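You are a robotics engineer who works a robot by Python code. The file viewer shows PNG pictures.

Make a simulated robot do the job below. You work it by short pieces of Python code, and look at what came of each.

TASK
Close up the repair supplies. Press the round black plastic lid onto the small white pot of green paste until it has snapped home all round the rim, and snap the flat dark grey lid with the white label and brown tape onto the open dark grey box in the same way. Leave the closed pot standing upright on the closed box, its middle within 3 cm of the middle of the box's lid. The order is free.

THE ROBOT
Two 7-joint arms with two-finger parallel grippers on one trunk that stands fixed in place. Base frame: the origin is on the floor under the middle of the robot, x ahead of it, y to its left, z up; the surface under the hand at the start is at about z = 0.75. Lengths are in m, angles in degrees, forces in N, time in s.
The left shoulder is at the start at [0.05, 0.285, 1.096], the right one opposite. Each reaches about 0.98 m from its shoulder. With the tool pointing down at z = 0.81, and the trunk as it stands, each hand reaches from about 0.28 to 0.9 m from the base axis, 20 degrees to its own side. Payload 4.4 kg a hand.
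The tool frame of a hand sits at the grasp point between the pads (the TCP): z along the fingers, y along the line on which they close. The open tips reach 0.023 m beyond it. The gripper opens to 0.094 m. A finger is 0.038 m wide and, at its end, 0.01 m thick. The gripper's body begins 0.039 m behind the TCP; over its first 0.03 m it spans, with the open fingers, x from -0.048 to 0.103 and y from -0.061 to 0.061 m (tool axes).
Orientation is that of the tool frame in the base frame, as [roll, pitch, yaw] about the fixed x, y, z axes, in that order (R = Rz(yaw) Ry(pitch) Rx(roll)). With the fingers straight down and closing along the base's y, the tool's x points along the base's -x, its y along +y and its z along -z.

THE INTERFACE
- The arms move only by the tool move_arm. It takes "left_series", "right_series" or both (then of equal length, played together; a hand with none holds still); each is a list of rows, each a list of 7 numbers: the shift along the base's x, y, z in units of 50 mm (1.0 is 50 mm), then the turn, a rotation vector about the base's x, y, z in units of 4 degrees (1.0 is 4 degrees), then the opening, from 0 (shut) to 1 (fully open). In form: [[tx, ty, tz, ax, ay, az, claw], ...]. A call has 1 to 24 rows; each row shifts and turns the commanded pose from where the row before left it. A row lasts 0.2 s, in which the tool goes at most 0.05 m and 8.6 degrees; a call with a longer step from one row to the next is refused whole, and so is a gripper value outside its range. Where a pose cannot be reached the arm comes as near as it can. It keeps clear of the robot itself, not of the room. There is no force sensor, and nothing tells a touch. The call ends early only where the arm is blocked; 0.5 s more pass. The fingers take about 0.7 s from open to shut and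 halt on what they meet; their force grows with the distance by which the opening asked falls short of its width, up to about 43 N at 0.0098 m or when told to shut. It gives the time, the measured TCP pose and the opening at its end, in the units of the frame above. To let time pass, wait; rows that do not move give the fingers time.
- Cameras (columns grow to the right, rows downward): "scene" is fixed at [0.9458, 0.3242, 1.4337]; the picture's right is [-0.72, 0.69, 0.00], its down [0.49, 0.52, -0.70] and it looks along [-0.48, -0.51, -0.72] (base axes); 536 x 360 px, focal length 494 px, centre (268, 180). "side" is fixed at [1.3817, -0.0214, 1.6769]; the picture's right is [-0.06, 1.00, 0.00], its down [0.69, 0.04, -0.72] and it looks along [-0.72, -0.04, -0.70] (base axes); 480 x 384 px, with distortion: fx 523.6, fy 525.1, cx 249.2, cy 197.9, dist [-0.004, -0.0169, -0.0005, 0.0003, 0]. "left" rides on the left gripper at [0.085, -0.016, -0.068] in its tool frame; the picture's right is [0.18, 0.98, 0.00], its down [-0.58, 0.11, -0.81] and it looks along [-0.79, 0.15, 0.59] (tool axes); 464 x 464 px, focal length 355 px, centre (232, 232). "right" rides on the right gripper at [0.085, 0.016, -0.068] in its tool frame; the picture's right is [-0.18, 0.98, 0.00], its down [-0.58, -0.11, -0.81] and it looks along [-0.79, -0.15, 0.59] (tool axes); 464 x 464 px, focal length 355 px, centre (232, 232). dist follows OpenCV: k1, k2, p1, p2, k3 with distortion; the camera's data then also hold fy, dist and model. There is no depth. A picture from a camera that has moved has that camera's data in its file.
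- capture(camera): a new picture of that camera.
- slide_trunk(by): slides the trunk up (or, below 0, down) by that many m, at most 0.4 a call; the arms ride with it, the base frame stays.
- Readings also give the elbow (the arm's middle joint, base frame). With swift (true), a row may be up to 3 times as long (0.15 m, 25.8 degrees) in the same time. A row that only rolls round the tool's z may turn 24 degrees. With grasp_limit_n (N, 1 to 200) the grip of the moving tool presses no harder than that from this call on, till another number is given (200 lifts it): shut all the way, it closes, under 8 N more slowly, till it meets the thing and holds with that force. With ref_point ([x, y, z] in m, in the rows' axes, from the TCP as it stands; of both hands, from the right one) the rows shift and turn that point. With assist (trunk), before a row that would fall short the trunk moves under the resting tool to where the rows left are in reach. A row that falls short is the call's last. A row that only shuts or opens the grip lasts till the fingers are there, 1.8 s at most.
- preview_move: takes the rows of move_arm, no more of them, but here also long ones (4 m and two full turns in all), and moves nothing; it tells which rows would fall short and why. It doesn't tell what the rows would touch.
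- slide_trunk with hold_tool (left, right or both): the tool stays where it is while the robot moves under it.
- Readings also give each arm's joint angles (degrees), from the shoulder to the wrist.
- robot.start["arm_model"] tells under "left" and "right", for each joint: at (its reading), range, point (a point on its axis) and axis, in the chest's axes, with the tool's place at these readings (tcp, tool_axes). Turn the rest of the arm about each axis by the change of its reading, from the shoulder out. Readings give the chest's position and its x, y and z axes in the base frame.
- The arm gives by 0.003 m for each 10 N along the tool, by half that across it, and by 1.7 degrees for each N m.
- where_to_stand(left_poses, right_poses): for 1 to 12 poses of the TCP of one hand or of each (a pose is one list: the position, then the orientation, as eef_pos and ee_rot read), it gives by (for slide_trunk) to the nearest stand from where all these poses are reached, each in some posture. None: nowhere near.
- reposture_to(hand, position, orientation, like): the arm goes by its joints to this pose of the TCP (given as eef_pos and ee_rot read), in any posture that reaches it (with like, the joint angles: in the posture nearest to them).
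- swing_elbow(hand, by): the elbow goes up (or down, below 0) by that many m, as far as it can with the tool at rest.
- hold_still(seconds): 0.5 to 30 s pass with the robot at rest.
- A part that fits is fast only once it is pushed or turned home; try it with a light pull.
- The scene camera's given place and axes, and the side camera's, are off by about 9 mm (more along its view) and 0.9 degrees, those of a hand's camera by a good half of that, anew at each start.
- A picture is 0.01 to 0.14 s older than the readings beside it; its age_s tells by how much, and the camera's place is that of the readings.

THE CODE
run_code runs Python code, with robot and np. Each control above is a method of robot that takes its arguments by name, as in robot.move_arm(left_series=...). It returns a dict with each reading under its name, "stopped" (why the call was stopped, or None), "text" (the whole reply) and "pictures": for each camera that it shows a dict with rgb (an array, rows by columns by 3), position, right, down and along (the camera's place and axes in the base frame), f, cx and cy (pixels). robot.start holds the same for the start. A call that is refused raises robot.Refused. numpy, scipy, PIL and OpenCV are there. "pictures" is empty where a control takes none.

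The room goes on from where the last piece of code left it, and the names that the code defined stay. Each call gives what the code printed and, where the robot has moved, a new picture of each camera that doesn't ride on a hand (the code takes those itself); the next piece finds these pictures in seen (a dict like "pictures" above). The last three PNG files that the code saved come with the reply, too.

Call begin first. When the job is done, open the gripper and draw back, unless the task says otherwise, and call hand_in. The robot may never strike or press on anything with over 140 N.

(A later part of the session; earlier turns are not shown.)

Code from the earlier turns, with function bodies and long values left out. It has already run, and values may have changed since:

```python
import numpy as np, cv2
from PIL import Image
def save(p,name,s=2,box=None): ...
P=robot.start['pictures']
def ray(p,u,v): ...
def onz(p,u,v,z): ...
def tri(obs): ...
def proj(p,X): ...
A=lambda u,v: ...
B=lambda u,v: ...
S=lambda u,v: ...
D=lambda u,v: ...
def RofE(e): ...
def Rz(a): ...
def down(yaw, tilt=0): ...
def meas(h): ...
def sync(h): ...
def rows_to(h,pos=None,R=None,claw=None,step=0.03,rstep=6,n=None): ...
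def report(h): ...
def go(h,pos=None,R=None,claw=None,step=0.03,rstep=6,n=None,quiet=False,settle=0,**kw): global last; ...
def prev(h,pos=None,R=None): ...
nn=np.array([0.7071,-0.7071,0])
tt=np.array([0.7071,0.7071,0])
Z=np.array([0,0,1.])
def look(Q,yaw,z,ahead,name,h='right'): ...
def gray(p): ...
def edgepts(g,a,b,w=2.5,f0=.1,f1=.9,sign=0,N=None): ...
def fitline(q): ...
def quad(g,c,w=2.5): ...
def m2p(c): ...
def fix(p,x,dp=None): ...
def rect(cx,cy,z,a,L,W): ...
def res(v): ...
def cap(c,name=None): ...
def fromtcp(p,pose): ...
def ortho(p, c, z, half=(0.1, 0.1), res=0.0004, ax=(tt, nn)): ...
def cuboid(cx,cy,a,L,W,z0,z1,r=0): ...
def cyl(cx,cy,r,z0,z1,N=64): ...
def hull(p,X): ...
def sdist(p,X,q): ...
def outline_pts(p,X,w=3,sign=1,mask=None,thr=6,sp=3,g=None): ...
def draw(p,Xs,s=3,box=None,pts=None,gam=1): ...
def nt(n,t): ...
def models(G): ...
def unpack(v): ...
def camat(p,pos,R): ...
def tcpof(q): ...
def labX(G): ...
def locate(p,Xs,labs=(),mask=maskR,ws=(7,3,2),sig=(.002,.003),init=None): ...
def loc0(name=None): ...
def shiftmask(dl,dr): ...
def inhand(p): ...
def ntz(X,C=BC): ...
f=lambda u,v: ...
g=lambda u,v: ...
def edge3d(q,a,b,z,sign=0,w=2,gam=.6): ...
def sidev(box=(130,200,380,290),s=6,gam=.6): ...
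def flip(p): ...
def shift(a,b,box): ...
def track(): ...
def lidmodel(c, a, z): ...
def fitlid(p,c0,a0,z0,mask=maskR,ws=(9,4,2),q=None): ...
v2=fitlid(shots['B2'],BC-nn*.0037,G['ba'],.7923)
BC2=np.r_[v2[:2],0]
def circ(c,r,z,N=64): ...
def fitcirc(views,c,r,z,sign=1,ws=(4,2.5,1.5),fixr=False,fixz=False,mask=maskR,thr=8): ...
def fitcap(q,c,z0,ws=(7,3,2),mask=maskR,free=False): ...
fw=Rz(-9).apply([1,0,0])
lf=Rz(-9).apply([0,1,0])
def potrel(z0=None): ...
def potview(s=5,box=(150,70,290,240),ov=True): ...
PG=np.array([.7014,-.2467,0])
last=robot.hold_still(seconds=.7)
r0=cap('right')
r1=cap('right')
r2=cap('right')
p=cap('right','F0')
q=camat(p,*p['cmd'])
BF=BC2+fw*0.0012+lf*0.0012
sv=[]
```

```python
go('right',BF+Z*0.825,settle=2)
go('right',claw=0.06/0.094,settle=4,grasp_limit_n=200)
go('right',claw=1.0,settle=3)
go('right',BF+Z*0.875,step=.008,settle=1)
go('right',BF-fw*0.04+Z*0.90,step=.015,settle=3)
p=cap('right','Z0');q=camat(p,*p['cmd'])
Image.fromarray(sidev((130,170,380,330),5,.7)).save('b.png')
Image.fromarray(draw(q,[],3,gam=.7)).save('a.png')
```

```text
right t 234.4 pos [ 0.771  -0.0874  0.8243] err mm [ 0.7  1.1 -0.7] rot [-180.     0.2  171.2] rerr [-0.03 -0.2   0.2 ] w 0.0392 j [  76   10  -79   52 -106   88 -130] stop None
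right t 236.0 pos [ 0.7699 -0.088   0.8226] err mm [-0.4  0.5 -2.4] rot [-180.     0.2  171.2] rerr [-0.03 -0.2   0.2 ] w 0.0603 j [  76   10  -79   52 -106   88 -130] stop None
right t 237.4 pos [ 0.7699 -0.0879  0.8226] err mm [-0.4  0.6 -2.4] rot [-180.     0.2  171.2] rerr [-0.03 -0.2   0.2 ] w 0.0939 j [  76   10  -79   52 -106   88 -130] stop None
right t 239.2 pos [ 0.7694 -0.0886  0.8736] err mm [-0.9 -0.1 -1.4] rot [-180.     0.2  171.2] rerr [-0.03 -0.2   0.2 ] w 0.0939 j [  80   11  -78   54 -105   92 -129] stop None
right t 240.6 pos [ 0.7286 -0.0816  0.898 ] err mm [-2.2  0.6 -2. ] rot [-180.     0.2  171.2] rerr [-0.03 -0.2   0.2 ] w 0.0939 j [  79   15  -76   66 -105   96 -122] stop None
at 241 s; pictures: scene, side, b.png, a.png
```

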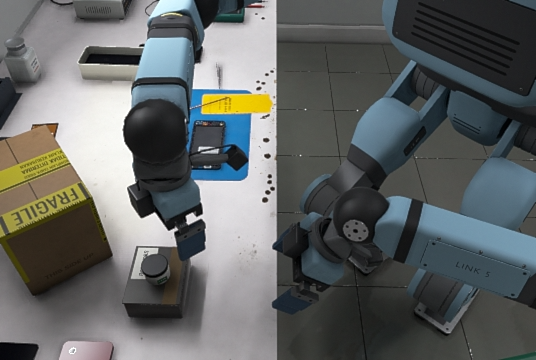

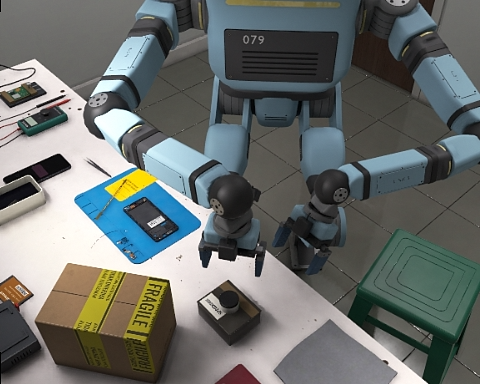

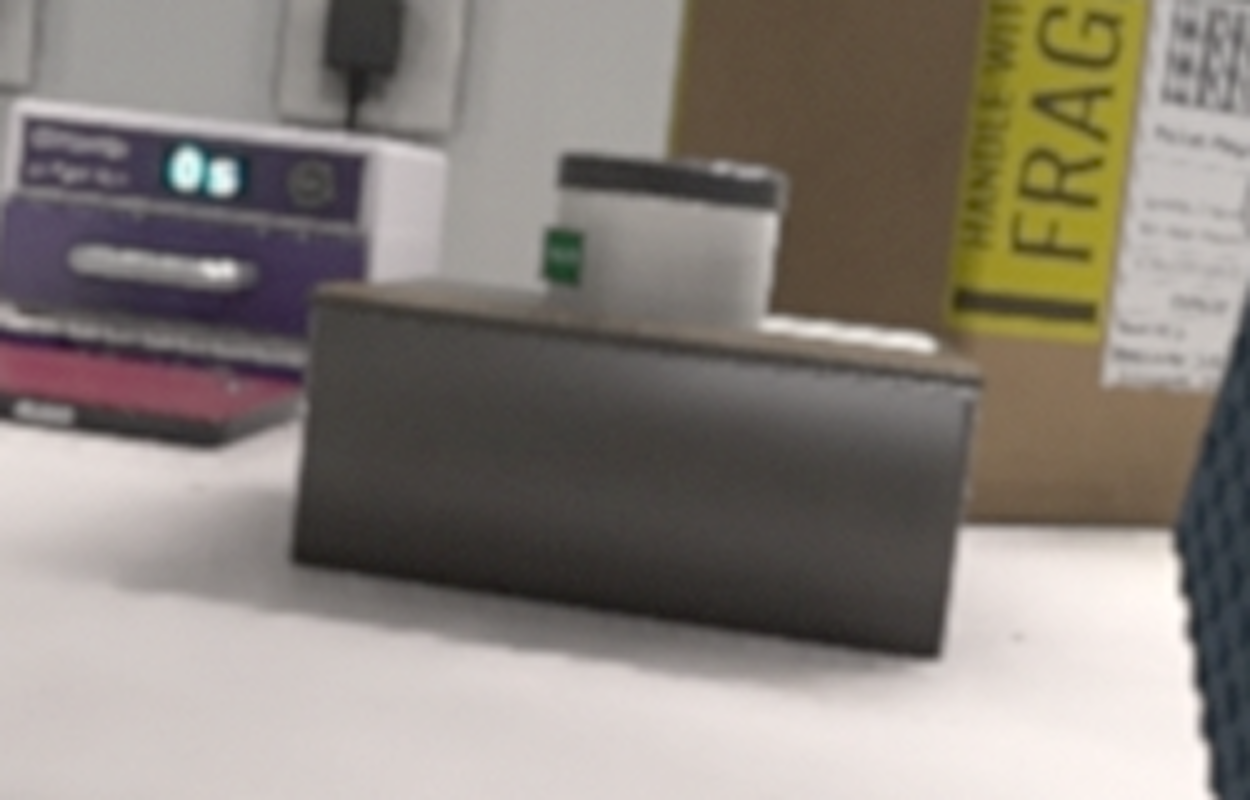

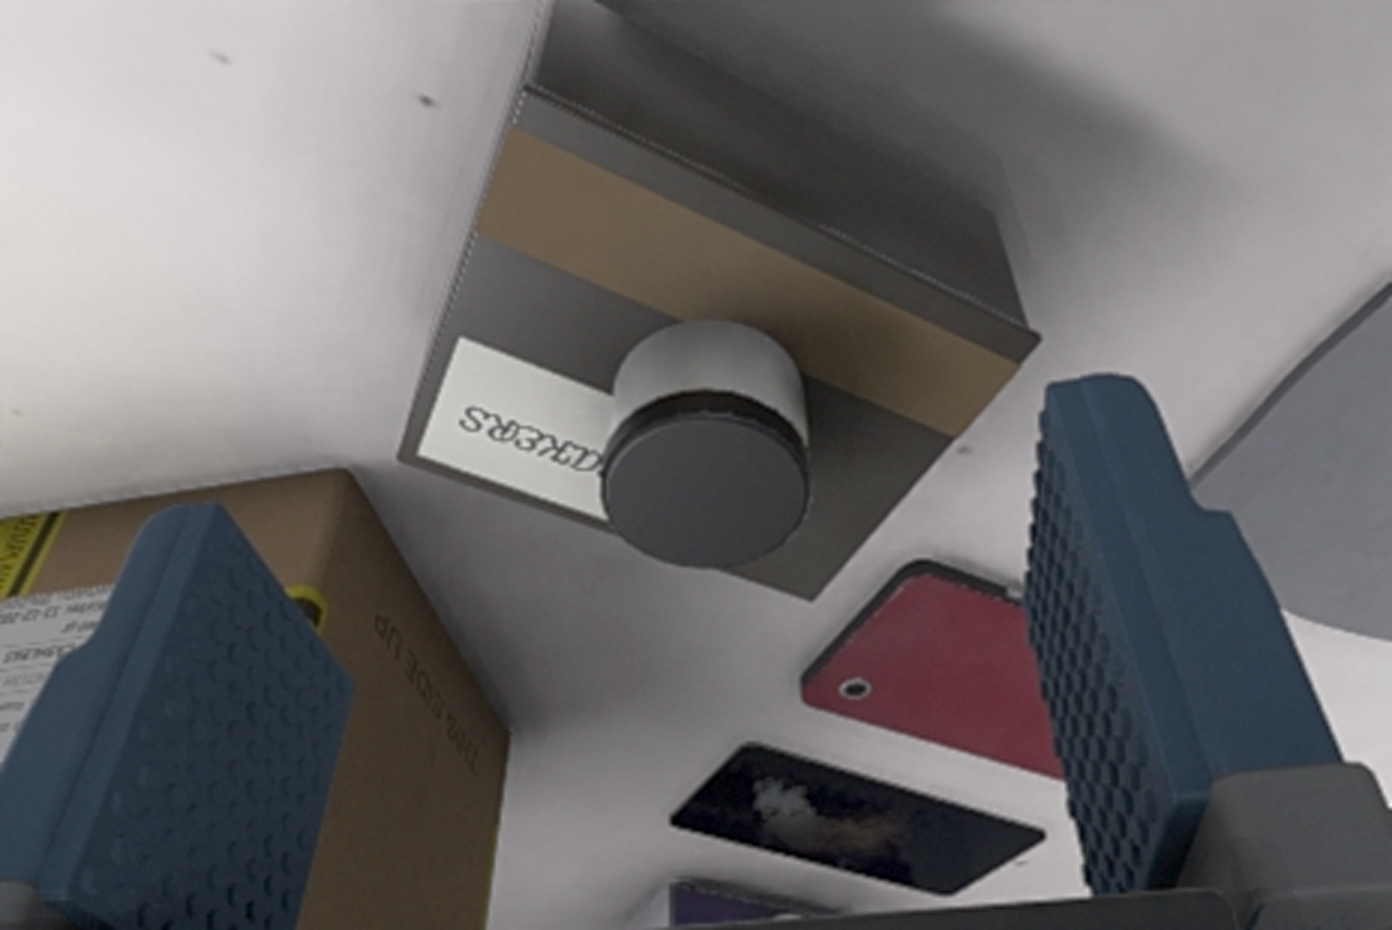

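```python
g3=lambda u,v:((u+.5)/3-.5,(v+.5)/3-.5)
zt_=0.7975
cs=np.array([onz(q,*g3(*c),zt_) for c in[(523,93),(1040,340),(812,601),(398,459)]])
print('lid sides',np.linalg.norm(cs-np.roll(cs,1,0),axis=1))
top=np.array([onz(q,*g3(*c),zt_+.0262) for c in[(603,482),(809,488),(706,411),(706,567)]])
print('pot middle minus lid middle, mm',(top.mean(0)-cs.mean(0))[:2]*1e3)
go('left',0.31*nn+0.52*tt+Z*0.88,down(-45,10))
go('left',[0.58,0.22,0.97],down(-20))
go('right',[0.66,-0.12,0.96])
go('right',[0.6196,-0.3428,0.9778],down(0),settle=2)
last=robot.hold_still(seconds=3)
fs={c:cap(c) for c in('scene','side')}
save(np.hstack([P['scene']['rgb'][:,:280],fs['scene']['rgb'][:,:280]]),'a.png',2.8)
save(np.hstack([P['side']['rgb'][60:,:400],fs['side']['rgb'][60:,:400]]),'b.png',2)
```

```text
lid sides [0.0829 0.1027 0.0834 0.1025]
pot middle minus lid middle, mm [-0.3615  1.3823]
left t 242.1 pos [0.5875 0.1494 0.8808] err mm [0.6 0.9 0.8] rot [-179.8   10.   135.1] rerr [-0.14  0.14  0.07] w 0.0941 j [ 75  37 -79 104  76 -85  20] stop None
left t 243.5 pos [0.5798 0.219  0.9713] err mm [-0.2 -1.   1.3] rot [179.8   0.1 159.8] rerr [ 0.15 -0.16 -0.2 ] w 0.0941 j [  82   42  -75  104   87 -101   41] stop None
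right t 244.7 pos [ 0.6609 -0.1198  0.9569] err mm [ 0.9  0.2 -3.1] rot [-179.9    0.4  171. ] rerr [-0.16 -0.38 -0.  ] w 0.0939 j [  81   24  -73   85 -100  102 -113] stop None
right t 246.8 pos [ 0.6192 -0.3416  0.9756] err mm [-0.4  1.2 -2.2] rot [-180.     0.2  179.9] rerr [-0.  -0.2 -0.1] w 0.0939 j [  81   51  -72   97  -94  102 -136] stop None
at 250 s; pictures: scene, side, a.png, b.png
```

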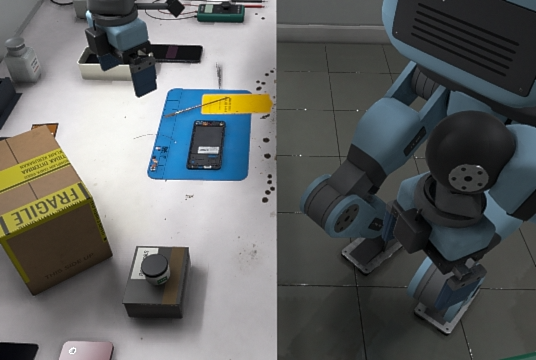

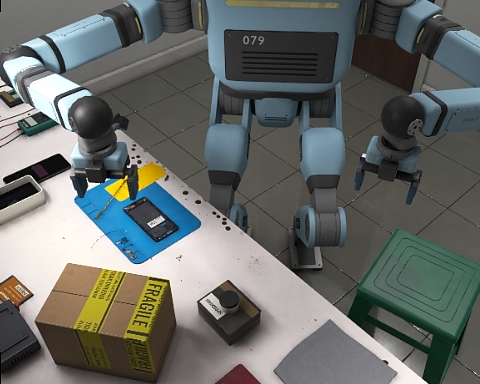

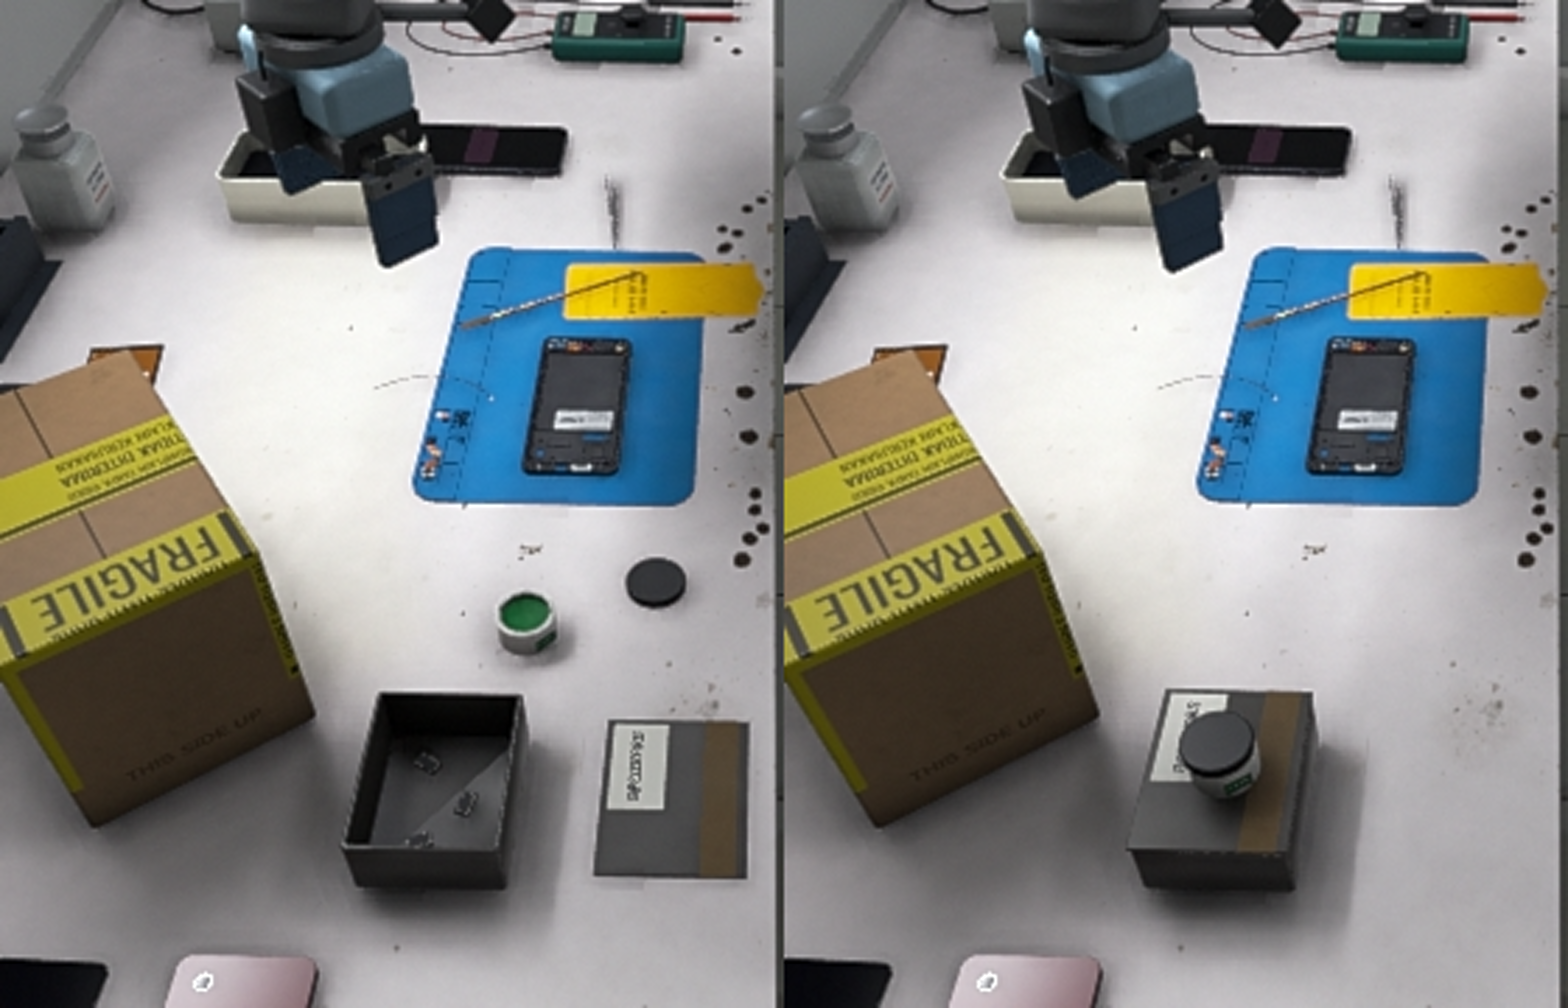

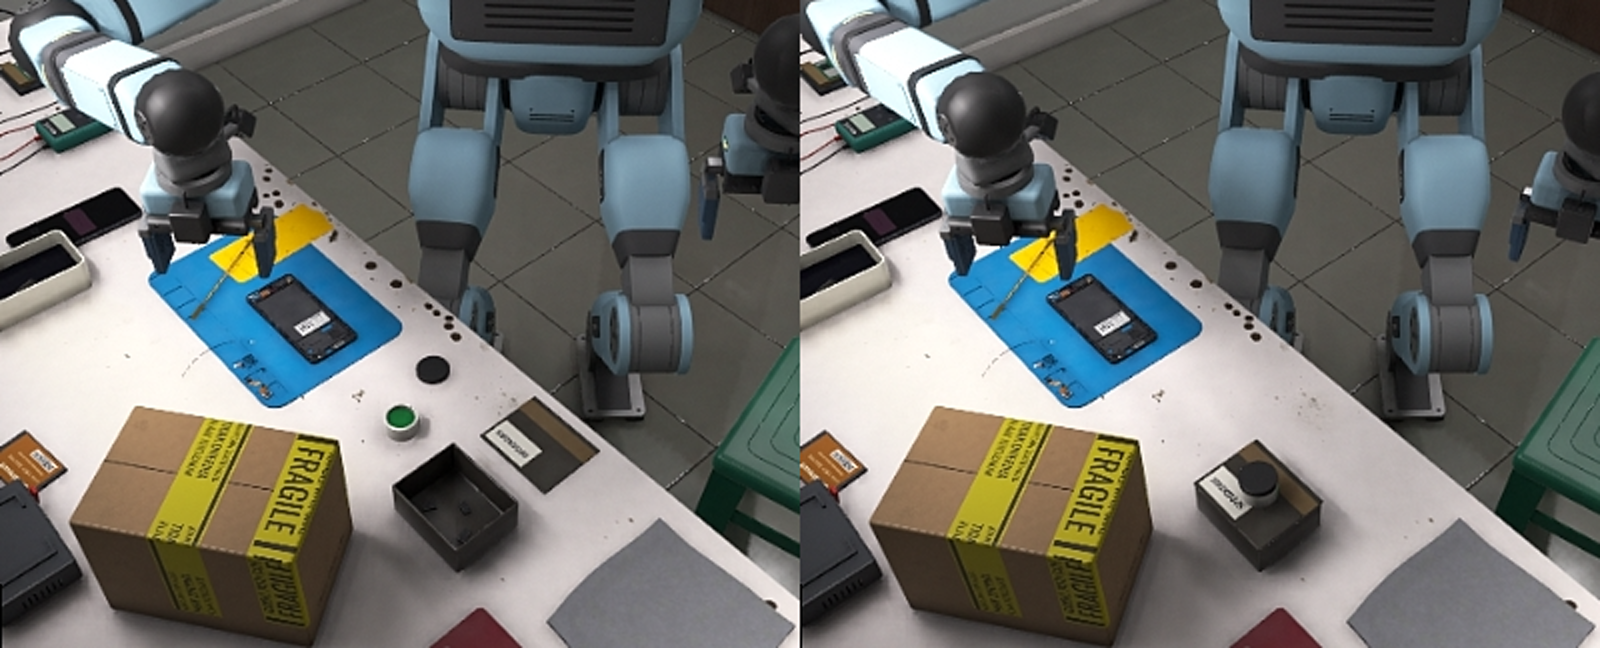

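Request:
hand_in()

```text
Handed in.
```

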